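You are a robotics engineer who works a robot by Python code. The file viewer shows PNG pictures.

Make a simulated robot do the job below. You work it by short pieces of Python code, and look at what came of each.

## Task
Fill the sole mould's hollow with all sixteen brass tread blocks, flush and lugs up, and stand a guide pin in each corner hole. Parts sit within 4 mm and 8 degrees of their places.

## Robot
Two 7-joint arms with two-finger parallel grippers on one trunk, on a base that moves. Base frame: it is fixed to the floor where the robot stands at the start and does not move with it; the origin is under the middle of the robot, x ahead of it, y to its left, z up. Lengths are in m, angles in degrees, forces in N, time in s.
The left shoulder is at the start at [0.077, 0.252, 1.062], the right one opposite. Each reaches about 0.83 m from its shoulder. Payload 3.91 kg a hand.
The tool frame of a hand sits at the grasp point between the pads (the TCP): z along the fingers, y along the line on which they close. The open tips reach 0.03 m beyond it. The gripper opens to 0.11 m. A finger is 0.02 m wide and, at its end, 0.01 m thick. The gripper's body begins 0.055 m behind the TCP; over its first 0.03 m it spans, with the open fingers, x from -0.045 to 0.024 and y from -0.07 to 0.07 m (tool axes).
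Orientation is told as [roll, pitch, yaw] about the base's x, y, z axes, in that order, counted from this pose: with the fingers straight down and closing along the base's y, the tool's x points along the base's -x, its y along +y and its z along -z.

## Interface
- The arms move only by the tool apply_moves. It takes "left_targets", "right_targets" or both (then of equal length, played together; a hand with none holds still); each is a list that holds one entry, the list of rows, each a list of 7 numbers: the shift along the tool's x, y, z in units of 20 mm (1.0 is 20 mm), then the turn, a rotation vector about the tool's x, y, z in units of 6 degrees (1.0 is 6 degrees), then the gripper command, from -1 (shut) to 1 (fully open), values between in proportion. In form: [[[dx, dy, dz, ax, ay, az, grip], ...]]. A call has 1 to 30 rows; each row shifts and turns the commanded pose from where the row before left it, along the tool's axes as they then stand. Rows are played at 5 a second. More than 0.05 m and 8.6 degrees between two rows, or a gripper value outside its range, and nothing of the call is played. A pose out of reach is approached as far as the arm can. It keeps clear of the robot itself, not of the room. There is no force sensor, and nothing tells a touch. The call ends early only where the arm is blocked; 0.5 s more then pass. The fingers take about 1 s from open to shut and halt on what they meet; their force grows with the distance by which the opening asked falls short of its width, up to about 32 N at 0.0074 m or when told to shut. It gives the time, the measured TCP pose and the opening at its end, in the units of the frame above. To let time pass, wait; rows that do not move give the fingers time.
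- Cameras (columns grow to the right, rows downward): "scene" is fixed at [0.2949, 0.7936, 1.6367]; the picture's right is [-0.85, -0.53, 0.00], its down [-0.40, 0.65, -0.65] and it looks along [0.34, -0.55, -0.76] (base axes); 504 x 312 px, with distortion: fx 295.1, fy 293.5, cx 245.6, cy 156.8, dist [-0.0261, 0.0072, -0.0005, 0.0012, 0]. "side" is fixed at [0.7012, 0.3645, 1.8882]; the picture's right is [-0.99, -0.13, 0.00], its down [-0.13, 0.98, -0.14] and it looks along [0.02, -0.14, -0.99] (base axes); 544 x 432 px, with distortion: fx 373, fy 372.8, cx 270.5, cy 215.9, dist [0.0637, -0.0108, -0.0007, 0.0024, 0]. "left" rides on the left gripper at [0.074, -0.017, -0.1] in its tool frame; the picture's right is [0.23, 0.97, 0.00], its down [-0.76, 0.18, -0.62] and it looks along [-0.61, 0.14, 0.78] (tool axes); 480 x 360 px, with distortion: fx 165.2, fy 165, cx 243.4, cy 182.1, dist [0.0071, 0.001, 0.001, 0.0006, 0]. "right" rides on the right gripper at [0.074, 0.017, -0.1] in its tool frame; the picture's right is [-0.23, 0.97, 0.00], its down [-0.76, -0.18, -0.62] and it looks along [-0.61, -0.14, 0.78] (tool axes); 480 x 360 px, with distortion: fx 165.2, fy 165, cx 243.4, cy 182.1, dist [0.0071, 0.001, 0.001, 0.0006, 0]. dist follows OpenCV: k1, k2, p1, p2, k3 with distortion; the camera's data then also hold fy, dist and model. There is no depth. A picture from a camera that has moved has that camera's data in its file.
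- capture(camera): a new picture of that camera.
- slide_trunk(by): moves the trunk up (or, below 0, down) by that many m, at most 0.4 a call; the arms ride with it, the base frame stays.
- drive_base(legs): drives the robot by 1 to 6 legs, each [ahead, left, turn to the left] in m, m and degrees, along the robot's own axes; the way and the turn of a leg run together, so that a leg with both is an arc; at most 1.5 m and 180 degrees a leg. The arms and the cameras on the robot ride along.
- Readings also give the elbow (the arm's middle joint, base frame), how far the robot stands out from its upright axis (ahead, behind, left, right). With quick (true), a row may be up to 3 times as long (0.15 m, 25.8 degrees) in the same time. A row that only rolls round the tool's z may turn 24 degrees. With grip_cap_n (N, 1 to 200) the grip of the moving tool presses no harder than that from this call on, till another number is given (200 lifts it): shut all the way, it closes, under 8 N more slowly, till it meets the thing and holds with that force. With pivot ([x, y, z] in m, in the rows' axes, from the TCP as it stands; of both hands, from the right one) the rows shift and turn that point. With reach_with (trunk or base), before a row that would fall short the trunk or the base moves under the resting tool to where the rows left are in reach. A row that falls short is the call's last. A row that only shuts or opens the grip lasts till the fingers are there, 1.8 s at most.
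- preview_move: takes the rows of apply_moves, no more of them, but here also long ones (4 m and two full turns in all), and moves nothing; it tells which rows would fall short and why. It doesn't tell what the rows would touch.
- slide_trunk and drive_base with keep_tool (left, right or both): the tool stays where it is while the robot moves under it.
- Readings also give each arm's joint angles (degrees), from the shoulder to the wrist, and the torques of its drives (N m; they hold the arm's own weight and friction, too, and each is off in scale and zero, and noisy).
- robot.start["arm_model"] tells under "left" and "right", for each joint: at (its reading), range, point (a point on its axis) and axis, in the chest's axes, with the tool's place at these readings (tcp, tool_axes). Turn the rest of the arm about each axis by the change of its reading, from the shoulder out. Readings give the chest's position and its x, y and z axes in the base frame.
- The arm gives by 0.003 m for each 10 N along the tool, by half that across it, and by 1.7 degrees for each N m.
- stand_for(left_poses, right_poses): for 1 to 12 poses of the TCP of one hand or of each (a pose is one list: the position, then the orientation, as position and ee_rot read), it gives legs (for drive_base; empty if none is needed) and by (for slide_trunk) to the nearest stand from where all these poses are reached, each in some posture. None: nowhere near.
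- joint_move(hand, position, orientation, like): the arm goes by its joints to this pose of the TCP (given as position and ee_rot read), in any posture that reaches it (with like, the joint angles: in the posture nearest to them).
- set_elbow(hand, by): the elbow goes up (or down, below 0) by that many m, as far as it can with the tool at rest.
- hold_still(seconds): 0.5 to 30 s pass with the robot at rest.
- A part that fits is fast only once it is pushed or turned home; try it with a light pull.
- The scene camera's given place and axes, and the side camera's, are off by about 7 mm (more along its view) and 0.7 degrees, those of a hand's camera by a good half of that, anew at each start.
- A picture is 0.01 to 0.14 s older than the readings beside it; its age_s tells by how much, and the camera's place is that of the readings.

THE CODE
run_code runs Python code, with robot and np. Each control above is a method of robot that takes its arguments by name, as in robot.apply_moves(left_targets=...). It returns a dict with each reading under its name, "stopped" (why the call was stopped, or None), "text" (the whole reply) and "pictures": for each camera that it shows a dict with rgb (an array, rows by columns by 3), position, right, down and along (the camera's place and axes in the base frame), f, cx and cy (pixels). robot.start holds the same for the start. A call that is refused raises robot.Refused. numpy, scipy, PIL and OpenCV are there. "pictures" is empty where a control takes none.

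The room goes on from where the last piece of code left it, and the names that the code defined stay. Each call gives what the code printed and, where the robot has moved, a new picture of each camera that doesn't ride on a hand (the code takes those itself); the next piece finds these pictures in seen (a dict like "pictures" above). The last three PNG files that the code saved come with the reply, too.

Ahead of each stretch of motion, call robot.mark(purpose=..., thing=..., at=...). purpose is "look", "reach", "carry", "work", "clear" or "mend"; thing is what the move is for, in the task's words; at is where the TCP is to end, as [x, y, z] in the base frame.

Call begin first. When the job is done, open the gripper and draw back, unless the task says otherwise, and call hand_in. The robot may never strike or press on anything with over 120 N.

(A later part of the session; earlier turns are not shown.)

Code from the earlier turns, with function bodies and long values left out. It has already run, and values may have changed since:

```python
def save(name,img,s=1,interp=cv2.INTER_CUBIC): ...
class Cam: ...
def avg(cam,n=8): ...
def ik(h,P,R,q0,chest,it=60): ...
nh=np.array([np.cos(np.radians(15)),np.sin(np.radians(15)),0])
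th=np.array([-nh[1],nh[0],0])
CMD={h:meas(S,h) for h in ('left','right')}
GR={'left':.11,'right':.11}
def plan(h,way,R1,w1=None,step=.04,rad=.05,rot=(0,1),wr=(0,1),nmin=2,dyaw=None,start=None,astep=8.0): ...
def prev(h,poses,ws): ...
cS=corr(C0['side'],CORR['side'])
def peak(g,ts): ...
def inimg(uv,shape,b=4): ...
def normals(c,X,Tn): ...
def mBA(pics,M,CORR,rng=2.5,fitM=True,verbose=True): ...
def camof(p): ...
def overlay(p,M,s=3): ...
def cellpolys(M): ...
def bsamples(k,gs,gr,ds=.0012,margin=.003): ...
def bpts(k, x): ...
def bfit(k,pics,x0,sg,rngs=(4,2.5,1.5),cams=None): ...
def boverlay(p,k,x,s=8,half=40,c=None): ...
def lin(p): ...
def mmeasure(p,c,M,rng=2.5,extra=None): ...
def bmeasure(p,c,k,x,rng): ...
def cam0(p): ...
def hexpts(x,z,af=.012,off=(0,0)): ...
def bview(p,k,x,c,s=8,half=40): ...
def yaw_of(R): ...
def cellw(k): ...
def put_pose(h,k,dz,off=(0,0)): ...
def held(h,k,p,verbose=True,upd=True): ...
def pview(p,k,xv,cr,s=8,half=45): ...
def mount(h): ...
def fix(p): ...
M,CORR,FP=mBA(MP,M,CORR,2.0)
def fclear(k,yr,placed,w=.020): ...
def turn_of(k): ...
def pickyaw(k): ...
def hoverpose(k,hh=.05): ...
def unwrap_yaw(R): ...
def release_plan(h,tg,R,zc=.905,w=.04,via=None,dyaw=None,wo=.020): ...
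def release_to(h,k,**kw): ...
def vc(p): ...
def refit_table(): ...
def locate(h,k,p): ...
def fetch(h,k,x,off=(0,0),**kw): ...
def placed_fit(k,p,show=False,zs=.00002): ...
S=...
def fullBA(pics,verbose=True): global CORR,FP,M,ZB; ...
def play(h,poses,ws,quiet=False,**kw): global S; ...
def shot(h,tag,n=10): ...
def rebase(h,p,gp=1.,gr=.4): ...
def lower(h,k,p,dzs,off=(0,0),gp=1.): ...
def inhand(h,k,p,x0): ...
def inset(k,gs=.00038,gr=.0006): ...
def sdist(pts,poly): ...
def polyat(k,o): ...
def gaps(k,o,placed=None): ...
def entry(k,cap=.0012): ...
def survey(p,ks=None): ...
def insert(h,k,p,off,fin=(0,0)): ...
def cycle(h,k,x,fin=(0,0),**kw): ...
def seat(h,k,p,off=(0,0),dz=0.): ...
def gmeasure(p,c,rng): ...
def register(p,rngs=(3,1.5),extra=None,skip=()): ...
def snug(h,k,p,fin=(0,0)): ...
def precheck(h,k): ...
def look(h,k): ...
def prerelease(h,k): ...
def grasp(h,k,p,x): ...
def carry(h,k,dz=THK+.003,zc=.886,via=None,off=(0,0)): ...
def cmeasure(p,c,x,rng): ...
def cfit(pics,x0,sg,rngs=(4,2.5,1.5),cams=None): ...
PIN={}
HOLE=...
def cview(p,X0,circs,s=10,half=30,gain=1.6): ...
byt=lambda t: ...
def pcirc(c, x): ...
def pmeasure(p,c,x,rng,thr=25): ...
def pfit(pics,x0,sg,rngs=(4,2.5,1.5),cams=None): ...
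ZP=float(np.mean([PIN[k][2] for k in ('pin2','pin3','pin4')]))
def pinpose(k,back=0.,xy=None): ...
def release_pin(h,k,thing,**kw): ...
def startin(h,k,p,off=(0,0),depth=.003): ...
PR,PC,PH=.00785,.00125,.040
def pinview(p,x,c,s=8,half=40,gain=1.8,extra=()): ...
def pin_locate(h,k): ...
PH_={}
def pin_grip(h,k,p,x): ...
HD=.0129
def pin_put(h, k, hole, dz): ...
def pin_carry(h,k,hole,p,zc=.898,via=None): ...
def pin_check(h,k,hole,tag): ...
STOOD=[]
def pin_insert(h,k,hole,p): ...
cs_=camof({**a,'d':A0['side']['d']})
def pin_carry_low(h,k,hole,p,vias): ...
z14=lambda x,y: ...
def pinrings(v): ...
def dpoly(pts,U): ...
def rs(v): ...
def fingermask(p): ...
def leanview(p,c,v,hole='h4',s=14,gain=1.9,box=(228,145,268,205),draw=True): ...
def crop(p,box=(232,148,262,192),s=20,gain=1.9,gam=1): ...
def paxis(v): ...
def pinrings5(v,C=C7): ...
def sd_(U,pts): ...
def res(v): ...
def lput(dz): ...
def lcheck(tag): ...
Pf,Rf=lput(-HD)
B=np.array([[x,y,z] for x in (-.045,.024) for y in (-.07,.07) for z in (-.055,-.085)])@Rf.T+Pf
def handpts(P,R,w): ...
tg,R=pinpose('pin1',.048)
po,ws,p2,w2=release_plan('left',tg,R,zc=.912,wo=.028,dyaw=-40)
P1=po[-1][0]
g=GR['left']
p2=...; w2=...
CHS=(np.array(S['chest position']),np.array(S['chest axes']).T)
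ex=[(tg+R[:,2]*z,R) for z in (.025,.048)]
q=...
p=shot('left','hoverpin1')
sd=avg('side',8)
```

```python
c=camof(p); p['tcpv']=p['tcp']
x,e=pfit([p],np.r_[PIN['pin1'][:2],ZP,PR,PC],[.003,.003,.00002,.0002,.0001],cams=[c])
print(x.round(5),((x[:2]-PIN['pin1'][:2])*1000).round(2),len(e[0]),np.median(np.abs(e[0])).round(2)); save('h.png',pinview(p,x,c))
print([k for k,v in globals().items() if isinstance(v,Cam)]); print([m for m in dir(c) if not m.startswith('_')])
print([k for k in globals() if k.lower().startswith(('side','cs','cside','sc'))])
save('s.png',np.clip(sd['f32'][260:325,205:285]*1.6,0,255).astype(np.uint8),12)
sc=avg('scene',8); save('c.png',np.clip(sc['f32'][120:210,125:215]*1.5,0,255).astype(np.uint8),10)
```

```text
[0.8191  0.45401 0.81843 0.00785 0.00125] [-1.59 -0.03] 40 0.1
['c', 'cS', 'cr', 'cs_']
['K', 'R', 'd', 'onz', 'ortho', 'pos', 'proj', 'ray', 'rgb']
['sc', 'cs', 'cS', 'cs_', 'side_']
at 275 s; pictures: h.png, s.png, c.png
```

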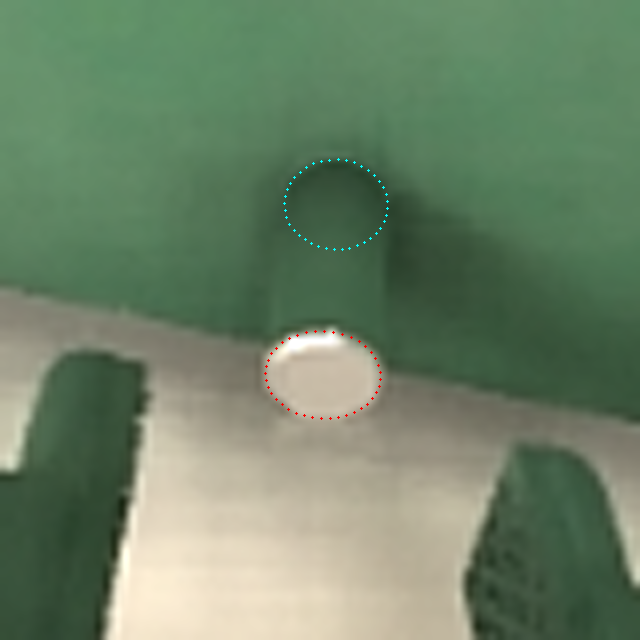

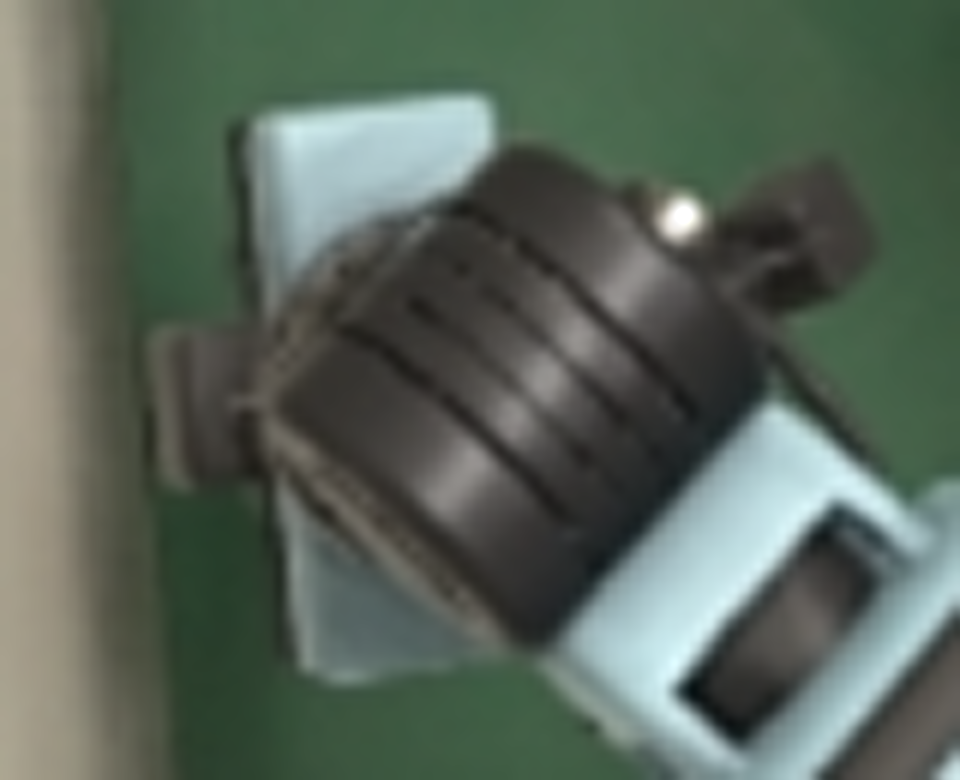

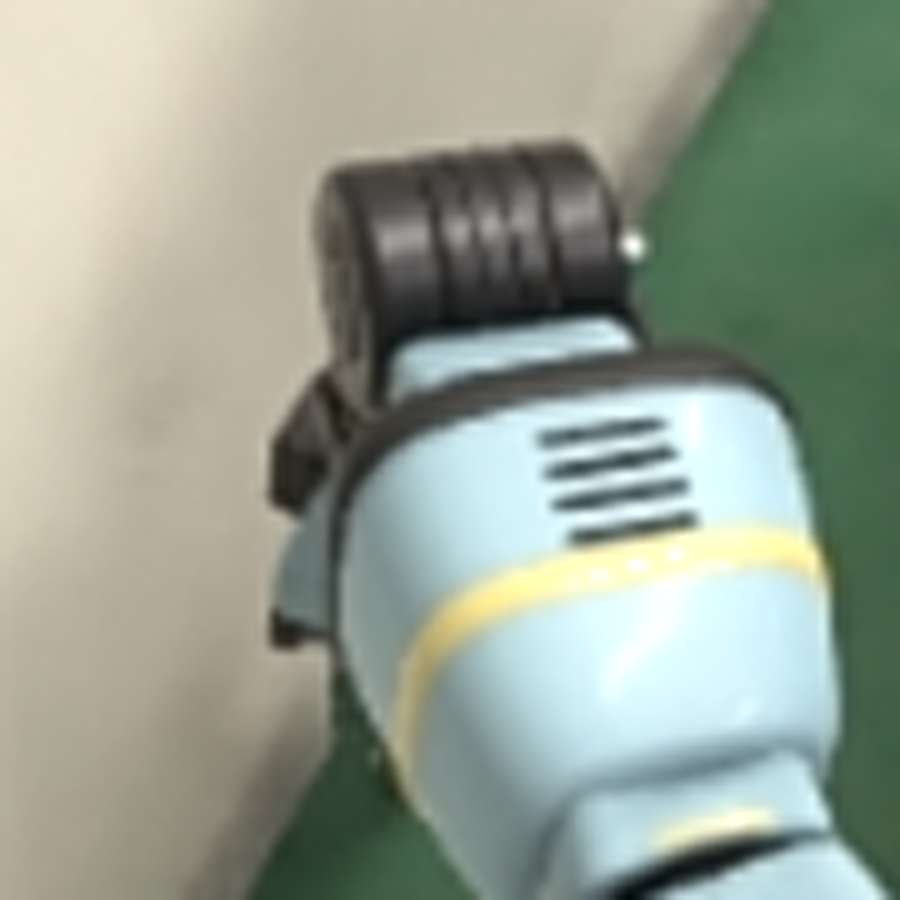

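```python
print(cS.pos,cs_.pos)
cc=cS if abs(cS.pos[2]-1.888)<.03 else cs_
for z in (.92,.95,.98):
    for uv in [(205+148/12-.5,260+335/12-.5),(205+163/12-.5,260+480/12-.5)]:
        X=np.ravel(cc.onz(np.array([uv]),z)); print(z,np.round([X@nh,X@th],4))
for uv in [(205+122/12-.5,260+150/12-.5),(205+168/12-.5,260+700/12-.5)]:
    X=np.ravel(cc.onz(np.array([uv]),.778)); print('edge side',np.round([X@nh,X@th],4))
for uv in [(50,96.5),(150,118),(330,156.5)]:
    X=np.ravel(c.onz(np.array([uv]),.778)); print('edge hand',np.round([X@nh,X@th],4))
```

```text
[0.70149051 0.36666578 1.88844188] [0.70062612 0.3669904  1.88994009]
0.92 [0.9169 0.2097]
0.92 [0.9167 0.24  ]
0.95 [0.9124 0.2086]
0.95 [0.9123 0.2379]
0.98 [0.908  0.2074]
0.98 [0.9078 0.2358]
edge side [0.94   0.1701]
edge side [0.9417 0.3013]
edge hand [ 0.9386 -0.0077]
edge hand [0.9382 0.1027]
edge hand [0.9378 0.3537]
at 275 s; pictures: none, as the robot has not moved
```

```python
k='pin1'; rebase('left',p,.8); tg,R=pinpose(k,0,x[:2]); robot.mark(purpose='reach',thing='guide pin',at=tg.round(4).tolist())
play('left',[(tg-R[:,2]*d,R) for d in (.034,.016,.004,0,0)],[.038,.035,.03,.028,0.])
p=shot('left','grippin1'); p['tcpv']=p['tcp']; c=camof(p); P,R=p['tcpv']; q=R.T@(x[:3]-P); print('before centring',(q*1000).round(2)); q[1]=-.0001; X=P+R@q
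x2,e=pfit([p],np.r_[X[:2],ZP,PR,PC],[.0012,.0012,.00002,.0001,.0001],rngs=(3,1.5),cams=[c])
Hp=R.T@(x2[:3]-P); PH_[k]=(Hp,R.T@np.array([0,0,1.])); print(vc(p),'\n  pin top in hand mm',(Hp*1000).round(2),'expected',(q*1000).round(2),'n',len(e[0]),np.median(np.abs(e[0])).round(2) if len(e[0]) else None,'w',p['w'],p['tq'])
save('a.png',pinview(p,x2,c,gain=2.2))
```

```text
left t 276.5 rows 5 pos [0.811  0.452  0.8297] err mm [-1.8 -0.3  0.3] rot err [-0.2  0.1 -0.2] w 0.0148 q [113, 29, -83, 77, -112, 78, -132] stopped None
before centring [-2.87 -0.64 13.06]
grippin1 vis-cmd mm [-0.43  0.6   0.54] deg [-0.2   0.02 -0.12] 
  pin top in hand mm [-3.65  0.03 13.31] expected [-2.87 -0.1  13.06] n 5 0.12 w 0.0148 [19.11 -0.14  7.54  0.98 -0.1  -0.09  0.19]
at 277 s; pictures: scene, side, a.png
```

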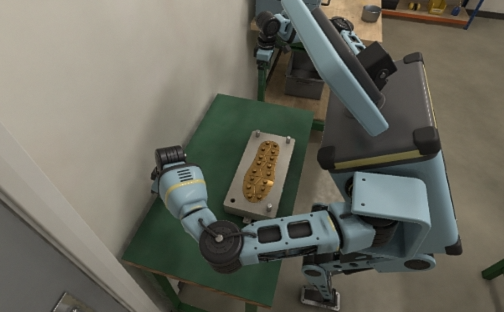

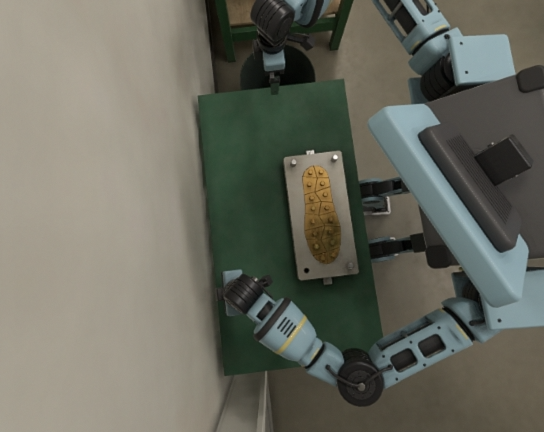

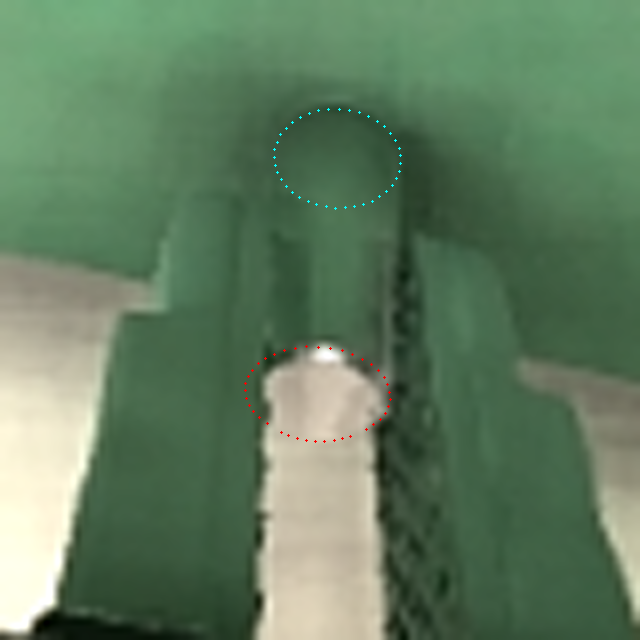

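```python
PH_[k]=(np.array([-.0030,-.0001,.0131]),PH_[k][1])
rebase('left',p); tg,R=pin_put('left',k,'h3',.003); P0=CMD['left'][0]; o=tg-(HOLE['h3']+[0,0,.003])
way=[P0+[0,0,.016],.79*nh+.212*th+[0,0,M[3]+.022]+o,tg+[0,0,.019],tg+[0,0,.002]]
po,ws=plan('left',way,R,0.,rad=.025,rot=(.08,.9),step=.02); po+=[(tg,R)]
print([tuple(np.round([(q[0]-o)@nh,(q[0]-o)@th,(q[0]-o)[2]-M[3]],3).tolist()) for q in po])
t=prev('left',po,[0.]*len(po)); print(len(po),t); assert 'every row' in t
robot.mark(purpose='carry',thing='guide pin',at=pin_put('left',k,'h3',-HD)[0].round(4).tolist()); play('left',po,[0.]*len(po))
p,err=pin_check('left',k,'h3','above')
save('l.png',p['rgb'],2)
```

```text
[(0.909, 0.227, -0.036), (0.9, 0.226, -0.025), (0.883, 0.224, -0.016), (0.866, 0.222, -0.009), (0.848, 0.219, -0.002), (0.831, 0.217, 0.005), (0.813, 0.215, 0.012), (0.795, 0.213, 0.018), (0.777, 0.21, 0.021), (0.758, 0.208, 0.022), (0.739, 0.205, 0.022), (0.72, 0.203, 0.022), (0.701, 0.2, 0.022), (0.683, 0.198, 0.02), (0.675, 0.197, 0.011), (0.675, 0.197, 0.005), (0.675, 0.197, 0.003)]
17 every row is in reach
left t 280.2 rows 17 pos [0.5937 0.3637 0.8757] err mm [-0.3  0.8 -0.2] rot err [-0.1 -0.1 -0.1] w 0.0 q [114, 43, -82, 132, -111, 95, -93] stopped None
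reg n [0, 0, 0, 40, 0, 38] res 0.18 gapres 0.34 vis-read mm [-0.4 -0.3 -0.5] deg [-0.03  0.    0.01] 
  abovepin1 vis-cmd mm [-0.11  0.61 -1.16] deg [-0.11 -0.08 -0.09] 
  foot vs hole mm [-0.03  0.49  1.84] tilt [-0.08  0.11] top refit [0. 0. 0.] 0 w 0.0 tq [13.32  0.98  6.31 -0.08 -0.33  0.05  0.06]
at 280 s; pictures: scene, side, above.png, l.png
```

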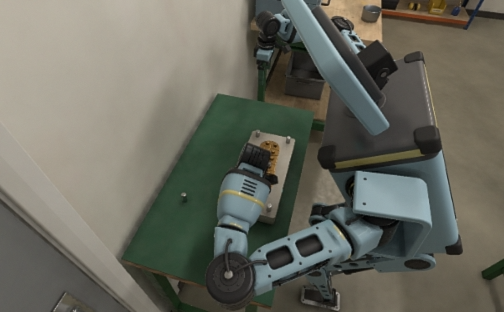

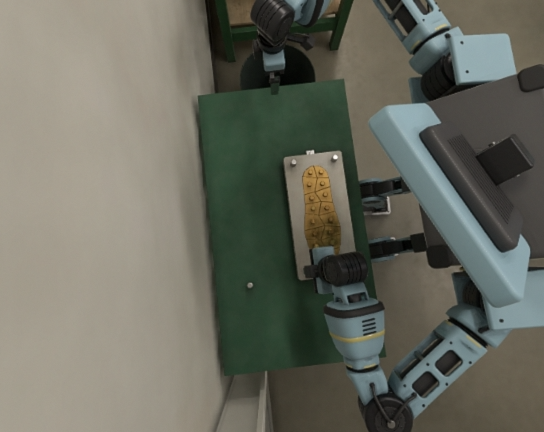

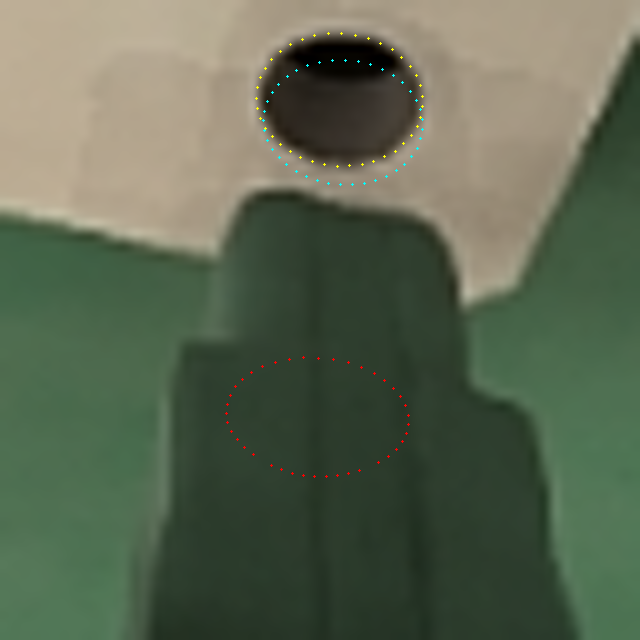

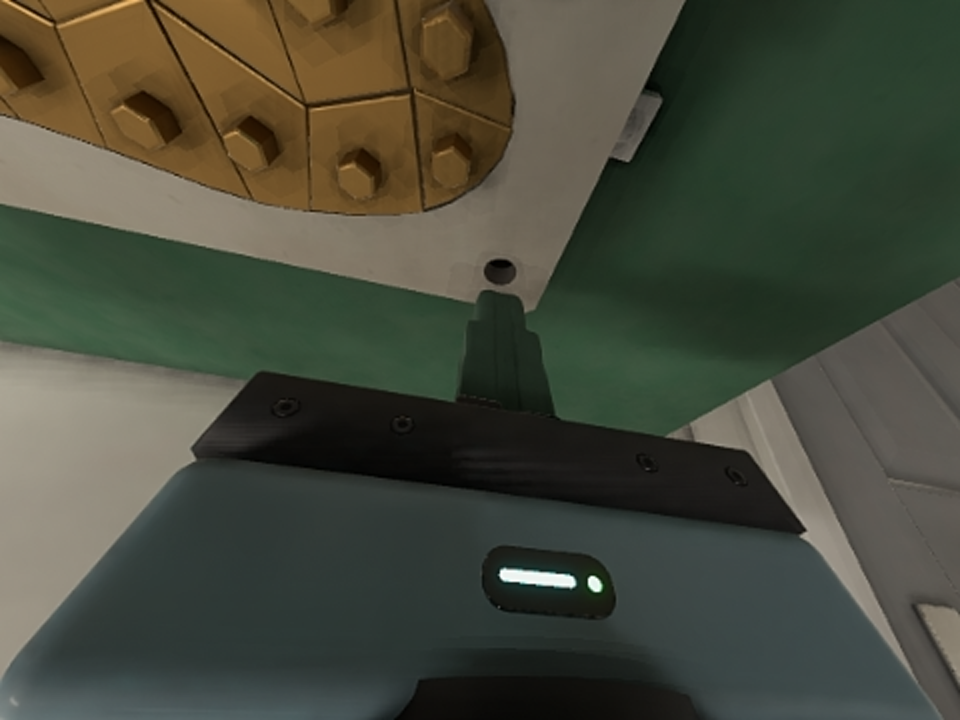

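```python
sd=avg('side',16); sc=avg('scene',16)
a=np.clip(sd['f32'][273:297,238:262]*1.8,0,255).astype(np.uint8); b=np.clip(sc['f32'][185:209,172:196]*1.8,0,255).astype(np.uint8)
save('z.png',np.hstack([a,b]),24)
G=sd['f32'][277:293,242:258,0]; wgt=np.clip(G-np.median(G)-20,0,None); yy,xx=np.mgrid[277:293,242:258]; uv=np.array([(wgt*xx).sum(),(wgt*yy).sum()])/wgt.sum(); print(uv)
for cc in (cS,cs_):
    X=np.ravel(cc.onz(uv[None],ZP)); print(X,X@nh,X@th,'old pin px',cc.proj(np.r_[x[:2],ZP][None]))
print('chest',S['chest position'],S['trunk travel left (down, up)'])
```

```text
[249.75792093 284.56824926]
[0.75438866 0.42678854 0.81843336] 0.8391444944545833 0.21699592356659986 old pin px [[225.56103727 291.04480685]]
[0.75291979 0.42775929 0.81843336] 0.8379769228748869 0.21831376797239496 old pin px [[225.12441323 290.57145385]]
chest [0.274, 0.1185, 1.0733] [-0.325, 0.189]
at 280 s; pictures: z.png
```

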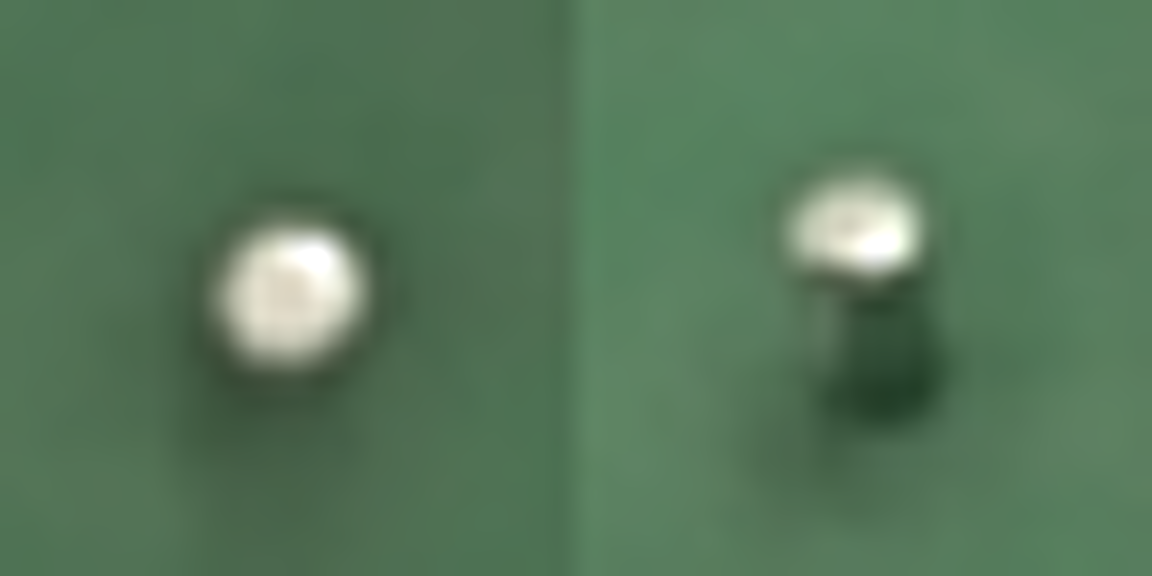

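```python
PIN['pin1']=np.r_[.7535,.4273,PIN['pin1'][2:]]
tg,R=pinpose(k,.048); P0=CMD['left'][0]
po,ws=plan('left',[(P0+tg)/2+[0,0,.008],tg],R,.04,rad=.06,wr=(0,.6),step=.035)
t=prev('left',po,ws); print(len(po),t); assert 'every row' in t
robot.mark(purpose='mend',thing='guide pin',at=pinpose(k)[0].round(4).tolist()); play('left',po,ws)
p=shot('left','hoverpin1b',16); save('l.png',p['rgb'],2)
c=camof(p); p['tcpv']=p['tcp']
x,e=pfit([p],np.r_[PIN['pin1'][:2],ZP,PR,PC],[.003,.003,.00002,.0002,.0001],cams=[c])
print(x.round(5),((x[:2]-PIN['pin1'][:2])*1000).round(2),len(e[0]),np.median(np.abs(e[0])).round(2)); save('h.png',pinview(p,x,c))
```

```text
7 every row is in reach
left t 282.1 rows 7 pos [0.7333 0.4217 0.8751] err mm [ 0.4 -0.1  0. ] rot err [ 0.  -0.1 -0.1] w 0.0396 q [115, 38, -82, 101, -111, 86, -118] stopped None
[0.75511 0.42848 0.81843 0.00784 0.00125] [1.61 1.18] 40 0.16
at 282 s; pictures: scene, side, l.png, h.png
```

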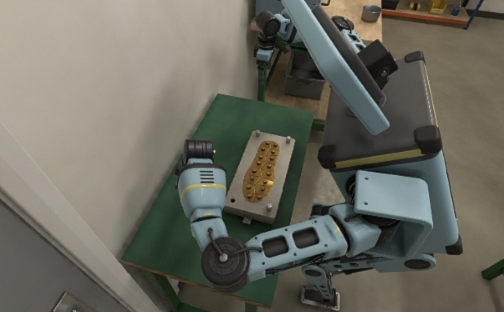

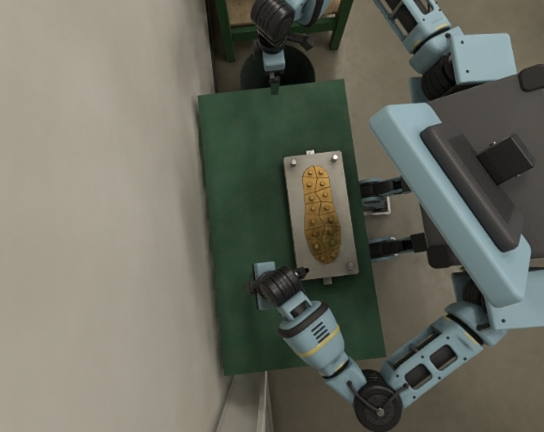

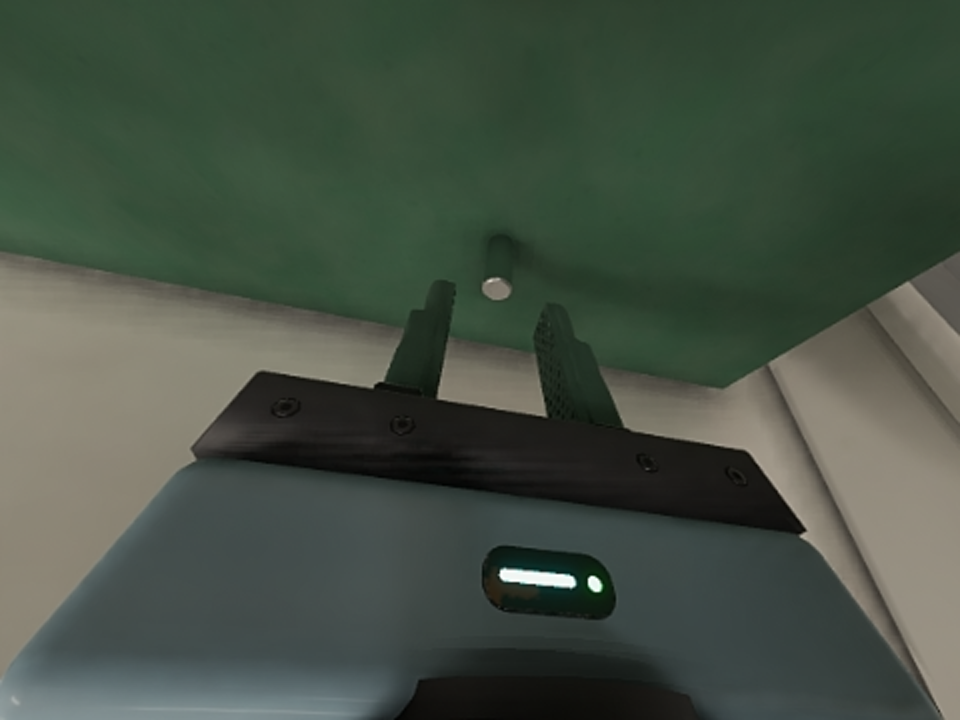

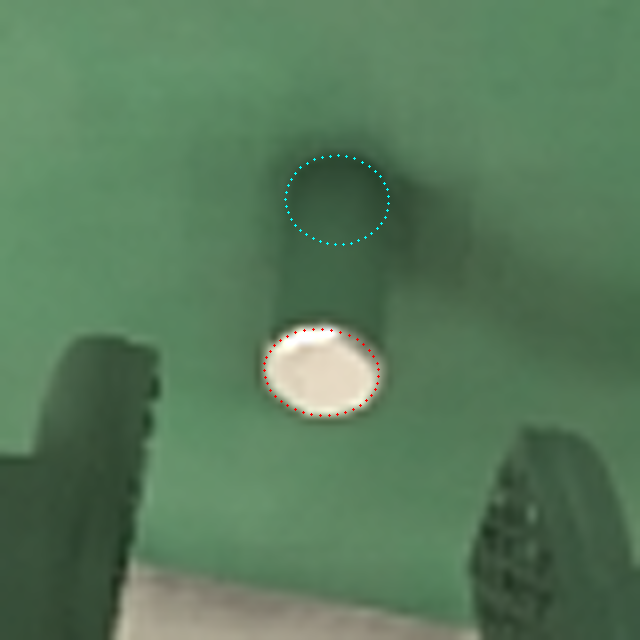

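```python
rebase('left',p,.8); tg,R=pinpose(k,0,x[:2]); tg=tg-[0,0,.002]; robot.mark(purpose='mend',thing='guide pin',at=tg.round(4).tolist())
play('left',[(tg-R[:,2]*d,R) for d in (.034,.016,.004,0,0)],[.038,.035,.03,.028,0.])
p=shot('left','grippin1b',16); p['tcpv']=p['tcp']; c=camof(p); P,R=p['tcpv']; q=R.T@(x[:3]-P); print('before centring',(q*1000).round(2)); q[1]=-.0001; X=P+R@q
x2,e=pfit([p],np.r_[X[:2],ZP,PR,PC],[.0012,.0012,.00002,.0001,.0001],rngs=(3,1.5),cams=[c])
Hp=R.T@(x2[:3]-P); PH_[k]=(Hp,R.T@np.array([0,0,1.])); print(vc(p),'\n  pin top in hand mm',(Hp*1000).round(2),'expected',(q*1000).round(2),'n',len(e[0]),np.median(np.abs(e[0])).round(2) if len(e[0]) else None,'w',p['w'],p['tq'])
save('a.png',pinview(p,x2,c,gain=2.2))
```

```text
left t 283.8 rows 5 pos [0.7485 0.4272 0.8261] err mm [-0.3  0.4 -1.3] rot err [ 0.  -0.1 -0.1] w 0.0147 q [111, 36, -84, 96, -115, 81, -119] stopped None
before centring [-4.14 -0.38  9.88]
grippin1b vis-cmd mm [-0.59  0.25 -0.89] deg [ 0.02 -0.14 -0.09] 
  pin top in hand mm [-3.56  0.06  9.69] expected [-4.14 -0.1   9.88] n 12 0.08 w 0.0147 [17.3   1.57  8.38  0.86 -0.26  0.03  0.07]
at 284 s; pictures: scene, side, a.png
```

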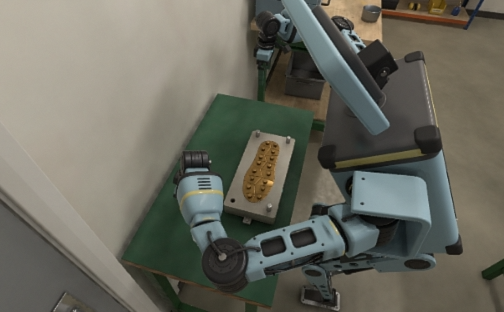

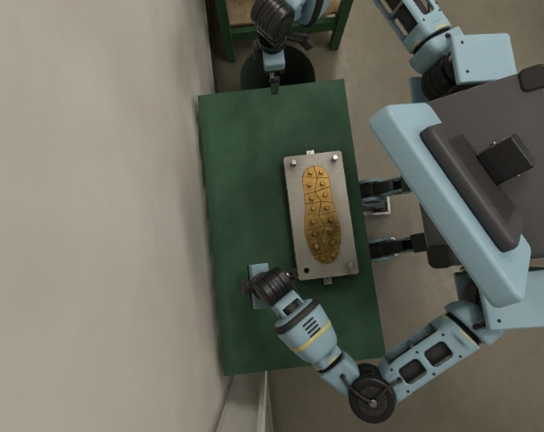

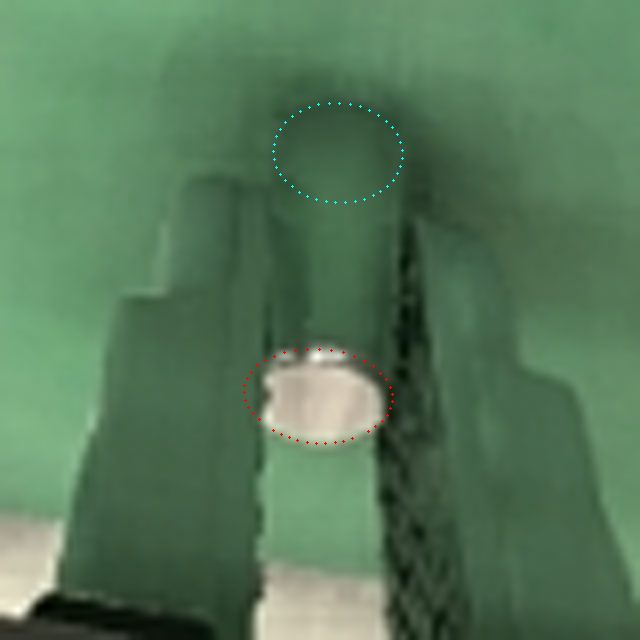

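```python
PH_[k]=(np.array([-.0036,-.0001,.0097]),PH_[k][1]); pg=p
rebase('left',p); tg,R=pin_put('left',k,'h3',.003); P0=CMD['left'][0]; o=tg-(HOLE['h3']+[0,0,.003])
mid=.722*nh+.204*th+[0,0,M[3]+.007]+o
way=[P0+[0,0,.010],.742*nh+.207*th+[0,0,.778+.014]+o,mid]
po,ws=plan('left',way,R,0.,rad=.03,rot=(.08,.9),step=.016)
po2,ws2=plan('left',[tg+[0,0,.004],tg],R,0.,rad=.01,step=.014,start=po[-1])
print([tuple(np.round([(q[0]-o)@nh,(q[0]-o)@th,(q[0]-o)[2]-M[3]],3).tolist()) for q in po+po2])
t=prev('left',po+po2,ws+ws2); print(len(po),len(po2),t); assert 'every row' in t
robot.mark(purpose='carry',thing='guide pin',at=pin_put('left',k,'h3',-HD)[0].round(4).tolist()); play('left',po,[0.]*len(po))
p=shot('left','midpin1'); p['tcpv']=p['tcp']; c=camof(p); P,R_=p['tcp']; T_=P+R_@PH_[k][0]
save('a.png',np.hstack([crop(pg,(230,130,270,185),14),crop(p,(230,130,270,185),14)])); save('h.png',pinview(p,np.r_[T_,PR,PC],c,gain=1.8)); print(p['w'])
```

```text
[(0.839, 0.219, -0.038), (0.828, 0.217, -0.034), (0.813, 0.215, -0.032), (0.797, 0.214, -0.031), (0.782, 0.212, -0.031), (0.767, 0.21, -0.03), (0.752, 0.208, -0.026), (0.739, 0.206, -0.018), (0.729, 0.205, -0.006), (0.724, 0.204, 0.003), (0.722, 0.204, 0.007), (0.718, 0.203, 0.007), (0.709, 0.202, 0.007), (0.696, 0.2, 0.007), (0.685, 0.198, 0.007), (0.676, 0.197, 0.006), (0.675, 0.197, 0.003)]
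11 6 every row is in reach
left t 286.5 rows 11 pos [0.6392 0.3805 0.8783] err mm [ 0.8 -1.8  1.9] rot err [-0.  -0.2 -0. ] w 0.0147 q [113, 43, -81, 123, -112, 92, -102] stopped None
0.0147
at 286 s; pictures: scene, side, a.png, h.png
```

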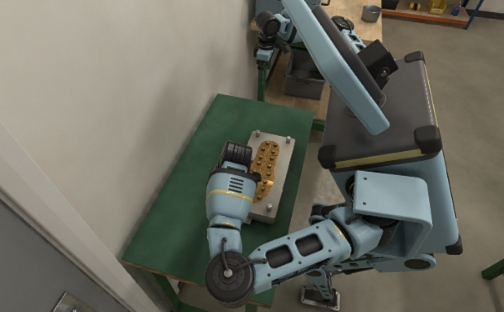

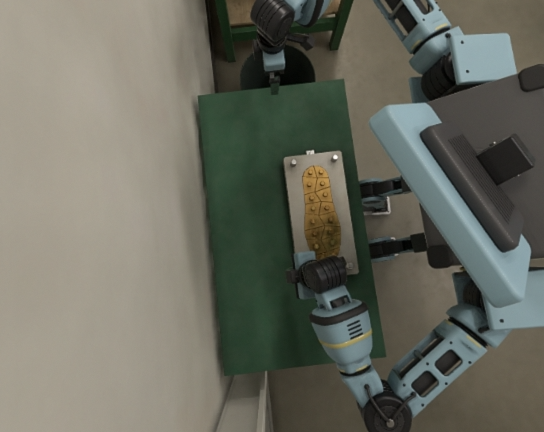

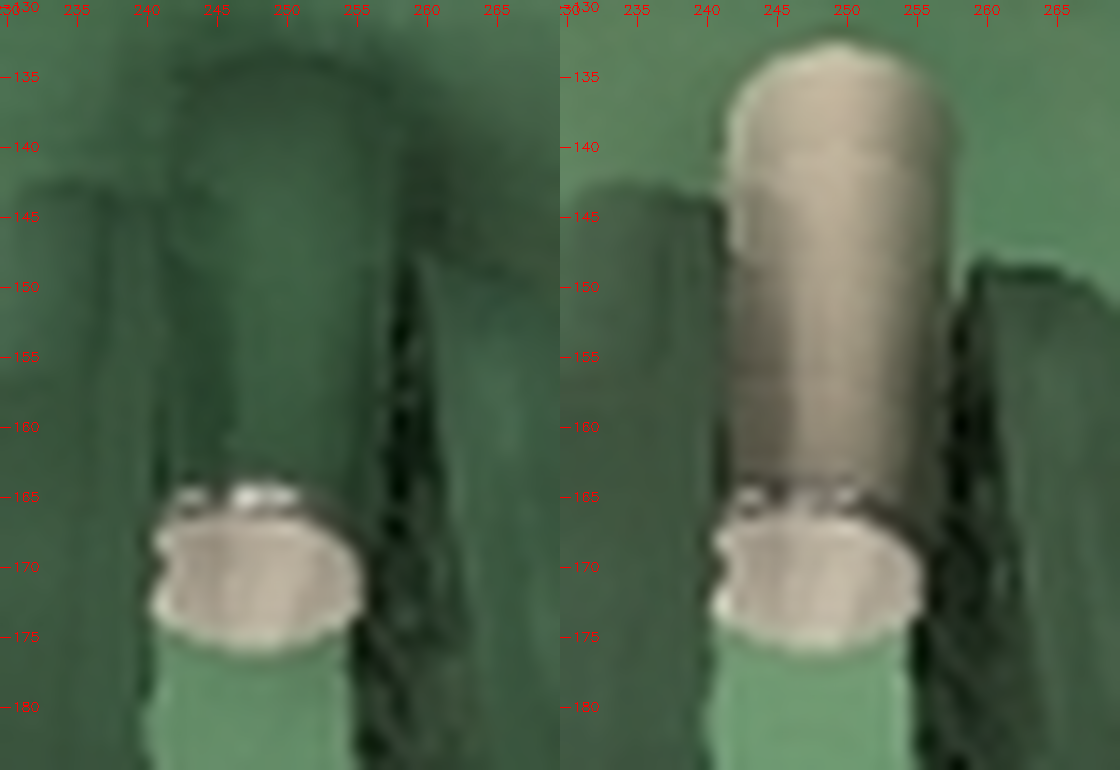

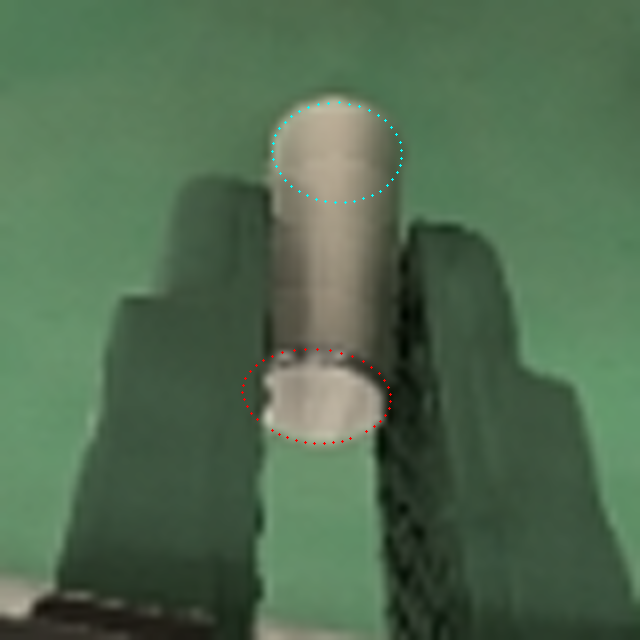

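```python
play('left',po2,[0.]*len(po2))
p,err=pin_check('left',k,'h3','above')
```

```text
left t 288.0 rows 6 pos [0.5933 0.3618 0.8721] err mm [-1.2 -1.2 -0.3] rot err [-0.  -0.2 -0. ] w 0.0147 q [114, 43, -83, 133, -112, 94, -93] stopped None
reg n [0, 0, 1, 36, 0, 45] res 0.33 gapres 0.49 vis-read mm [-0.1  0.1 -0.1] deg [-0.02 -0.04 -0.02] 
  abovepin1 vis-cmd mm [-0.45 -0.68 -0.3 ] deg [-0.08 -0.19 -0.04] 
  foot vs hole mm [-0.29 -0.75  2.72] tilt [-0.19  0.08] top refit [-0.06  0.05  0.02] 8 w 0.0147 tq [13.42  0.31  6.79 -0.17 -0.37  0.02  0.  ]
at 288 s; pictures: scene, side, above.png
```

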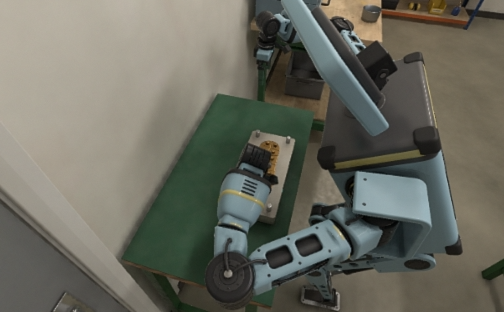

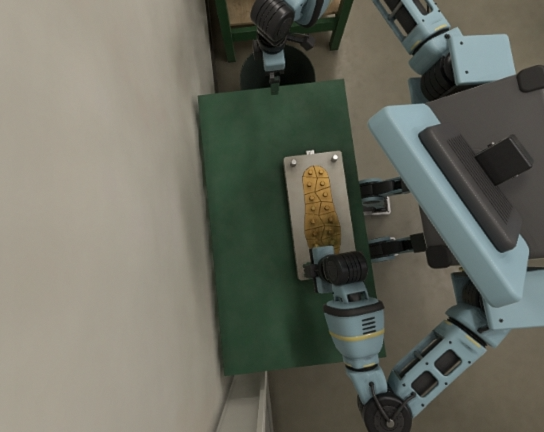

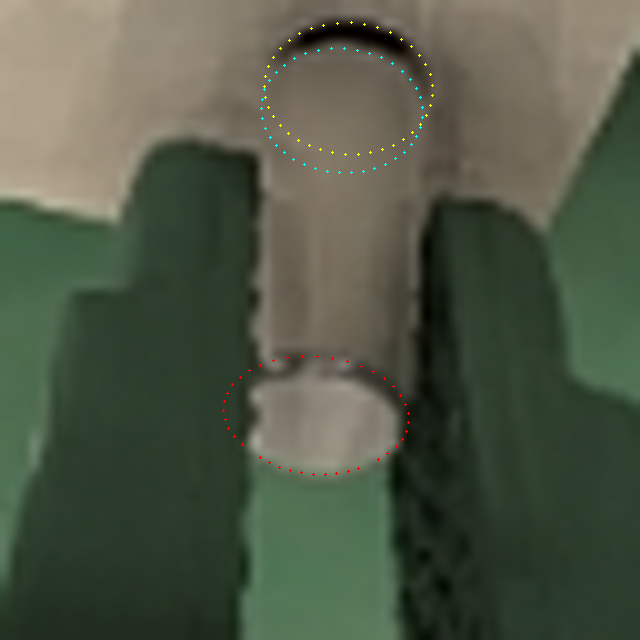

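```python
PH_[k]=(PH_[k][0]+[.0002,0,0],PH_[k][1])
p,ok=pin_insert('left',k,'h3',p); print(ok)
```

```text
left t 289.2 rows 4 pos [0.5961 0.3621 0.8658] err mm [ 1.4 -0.9  0.3] rot err [-0.2 -0.1 -0.1] w 0.0147 q [113, 43, -83, 132, -113, 94, -93] stopped None
reg n [0, 0, 0, 35, 0, 40] res 0.30 gapres 0.52 vis-read mm [-0.8  1.2 -0.6] deg [0.06 0.04 0.04] 
  inpin1 vis-cmd mm [ 0.03  0.32 -0.38] deg [-0.08 -0.08 -0.03] 
  foot vs hole mm [ 0.1   0.25 -4.38] tilt [-0.08  0.08] top refit [-0.27  0.05  0.09] 11 w 0.0147 tq [13.6   0.41  7.25  0.85 -0.42  0.07  0.12]
left t 290.3 rows 4 pos [0.595  0.3634 0.8573] err mm [0.3 0.4 1. ] rot err [-0.2 -0.1 -0.1] w 0.0147 q [112, 43, -84, 132, -114, 93, -93] stopped None
reg n [0, 0, 0, 33, 0, 46] res 0.33 gapres 0.47 vis-read mm [-0.3  0.1 -0.4] deg [-0.02 -0.03 -0.02] 
  downpin1 vis-cmd mm [0.12 0.31 0.24] deg [-0.11 -0.17 -0.04] 
  foot vs hole mm [  0.27   0.22 -12.94] tilt [-0.17  0.11] top refit [-0.26  0.09  0.09] 11 w 0.0147 tq [13.26  1.52  6.91  0.66 -0.35 -0.01  0.03]
True
at 290 s; pictures: scene, side, in.png, down.png
```

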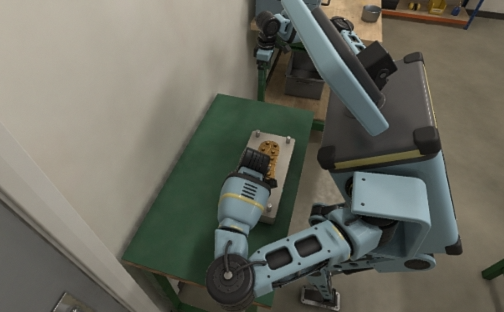

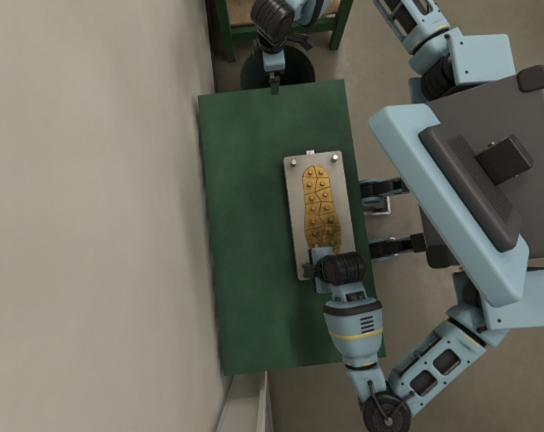

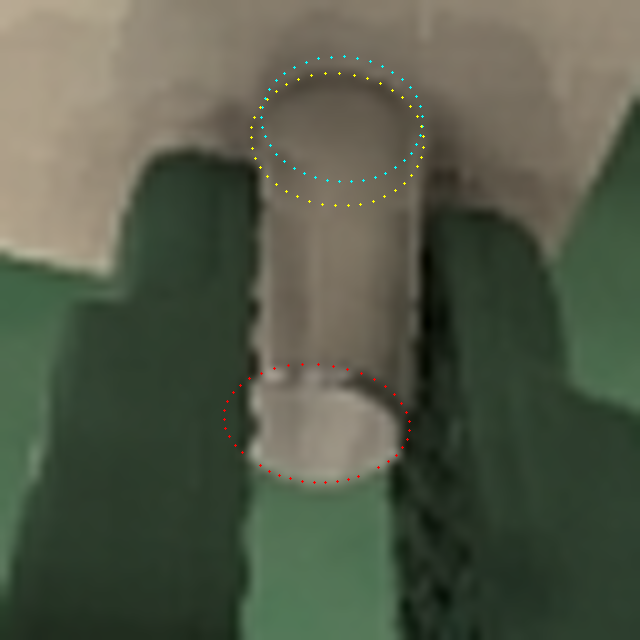

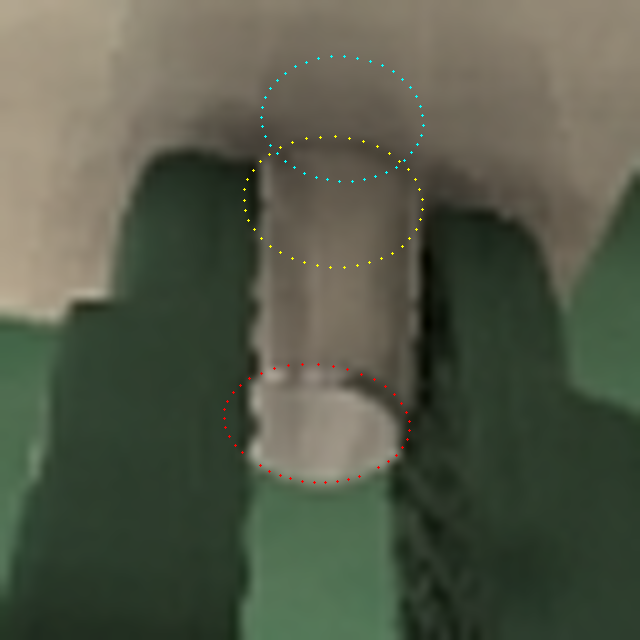

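```python
STOOD.append('h3'); P0,R=CMD['left']; po=[(P0,R)]+[(P0-R[:,2]*d,R) for d in (.006,.018,.034)]; ws=[.03]*4
fin=.71*nh+.285*th+[0,0,.975]; g=GR['left']; GR['left']=.03
p2,w2=plan('left',[po[-1][0]+[0,0,.035],fin],R,.11,rad=.04,wr=(.15,.95),step=.035,start=po[-1]); GR['left']=g
t=prev('left',po+p2,ws+w2); print(len(p2),t); assert 'every row' in t
robot.mark(purpose='clear',thing='guide pin',at=fin.round(4).tolist()); play('left',po[:1],ws[:1]); play('left',po[1:]+p2,ws[1:]+w2)
p=shot('left','final',16); save('l.png',np.clip(p['f32']*1.3,0,255).astype(np.uint8),2)
sd=avg('side',16); save('s.png',np.clip(sd['f32'][140:295,265:375]*1.3,0,255).astype(np.uint8),7)
sc=avg('scene',16); save('c.png',np.clip(sc['f32'][115:235,205:315]*1.2,0,255).astype(np.uint8),8)
```

```text
6 every row is in reach
left t 290.9 rows 1 pos [0.5952 0.3632 0.8571] err mm [0.5 0.2 0.8] rot err [0.4 0.1 0. ] w 0.03 q [112, 43, -84, 132, -114, 94, -93] stopped None
left t 293.1 rows 9 pos [0.6121 0.4583 0.9774] err mm [ 0.1 -0.8  2.4] rot err [ 0.1  0.1 -0.2] w 0.1097 q [123, 55, -73, 124, -96, 98, -113] stopped None
at 293 s; pictures: scene, side, l.png, s.png, c.png
```

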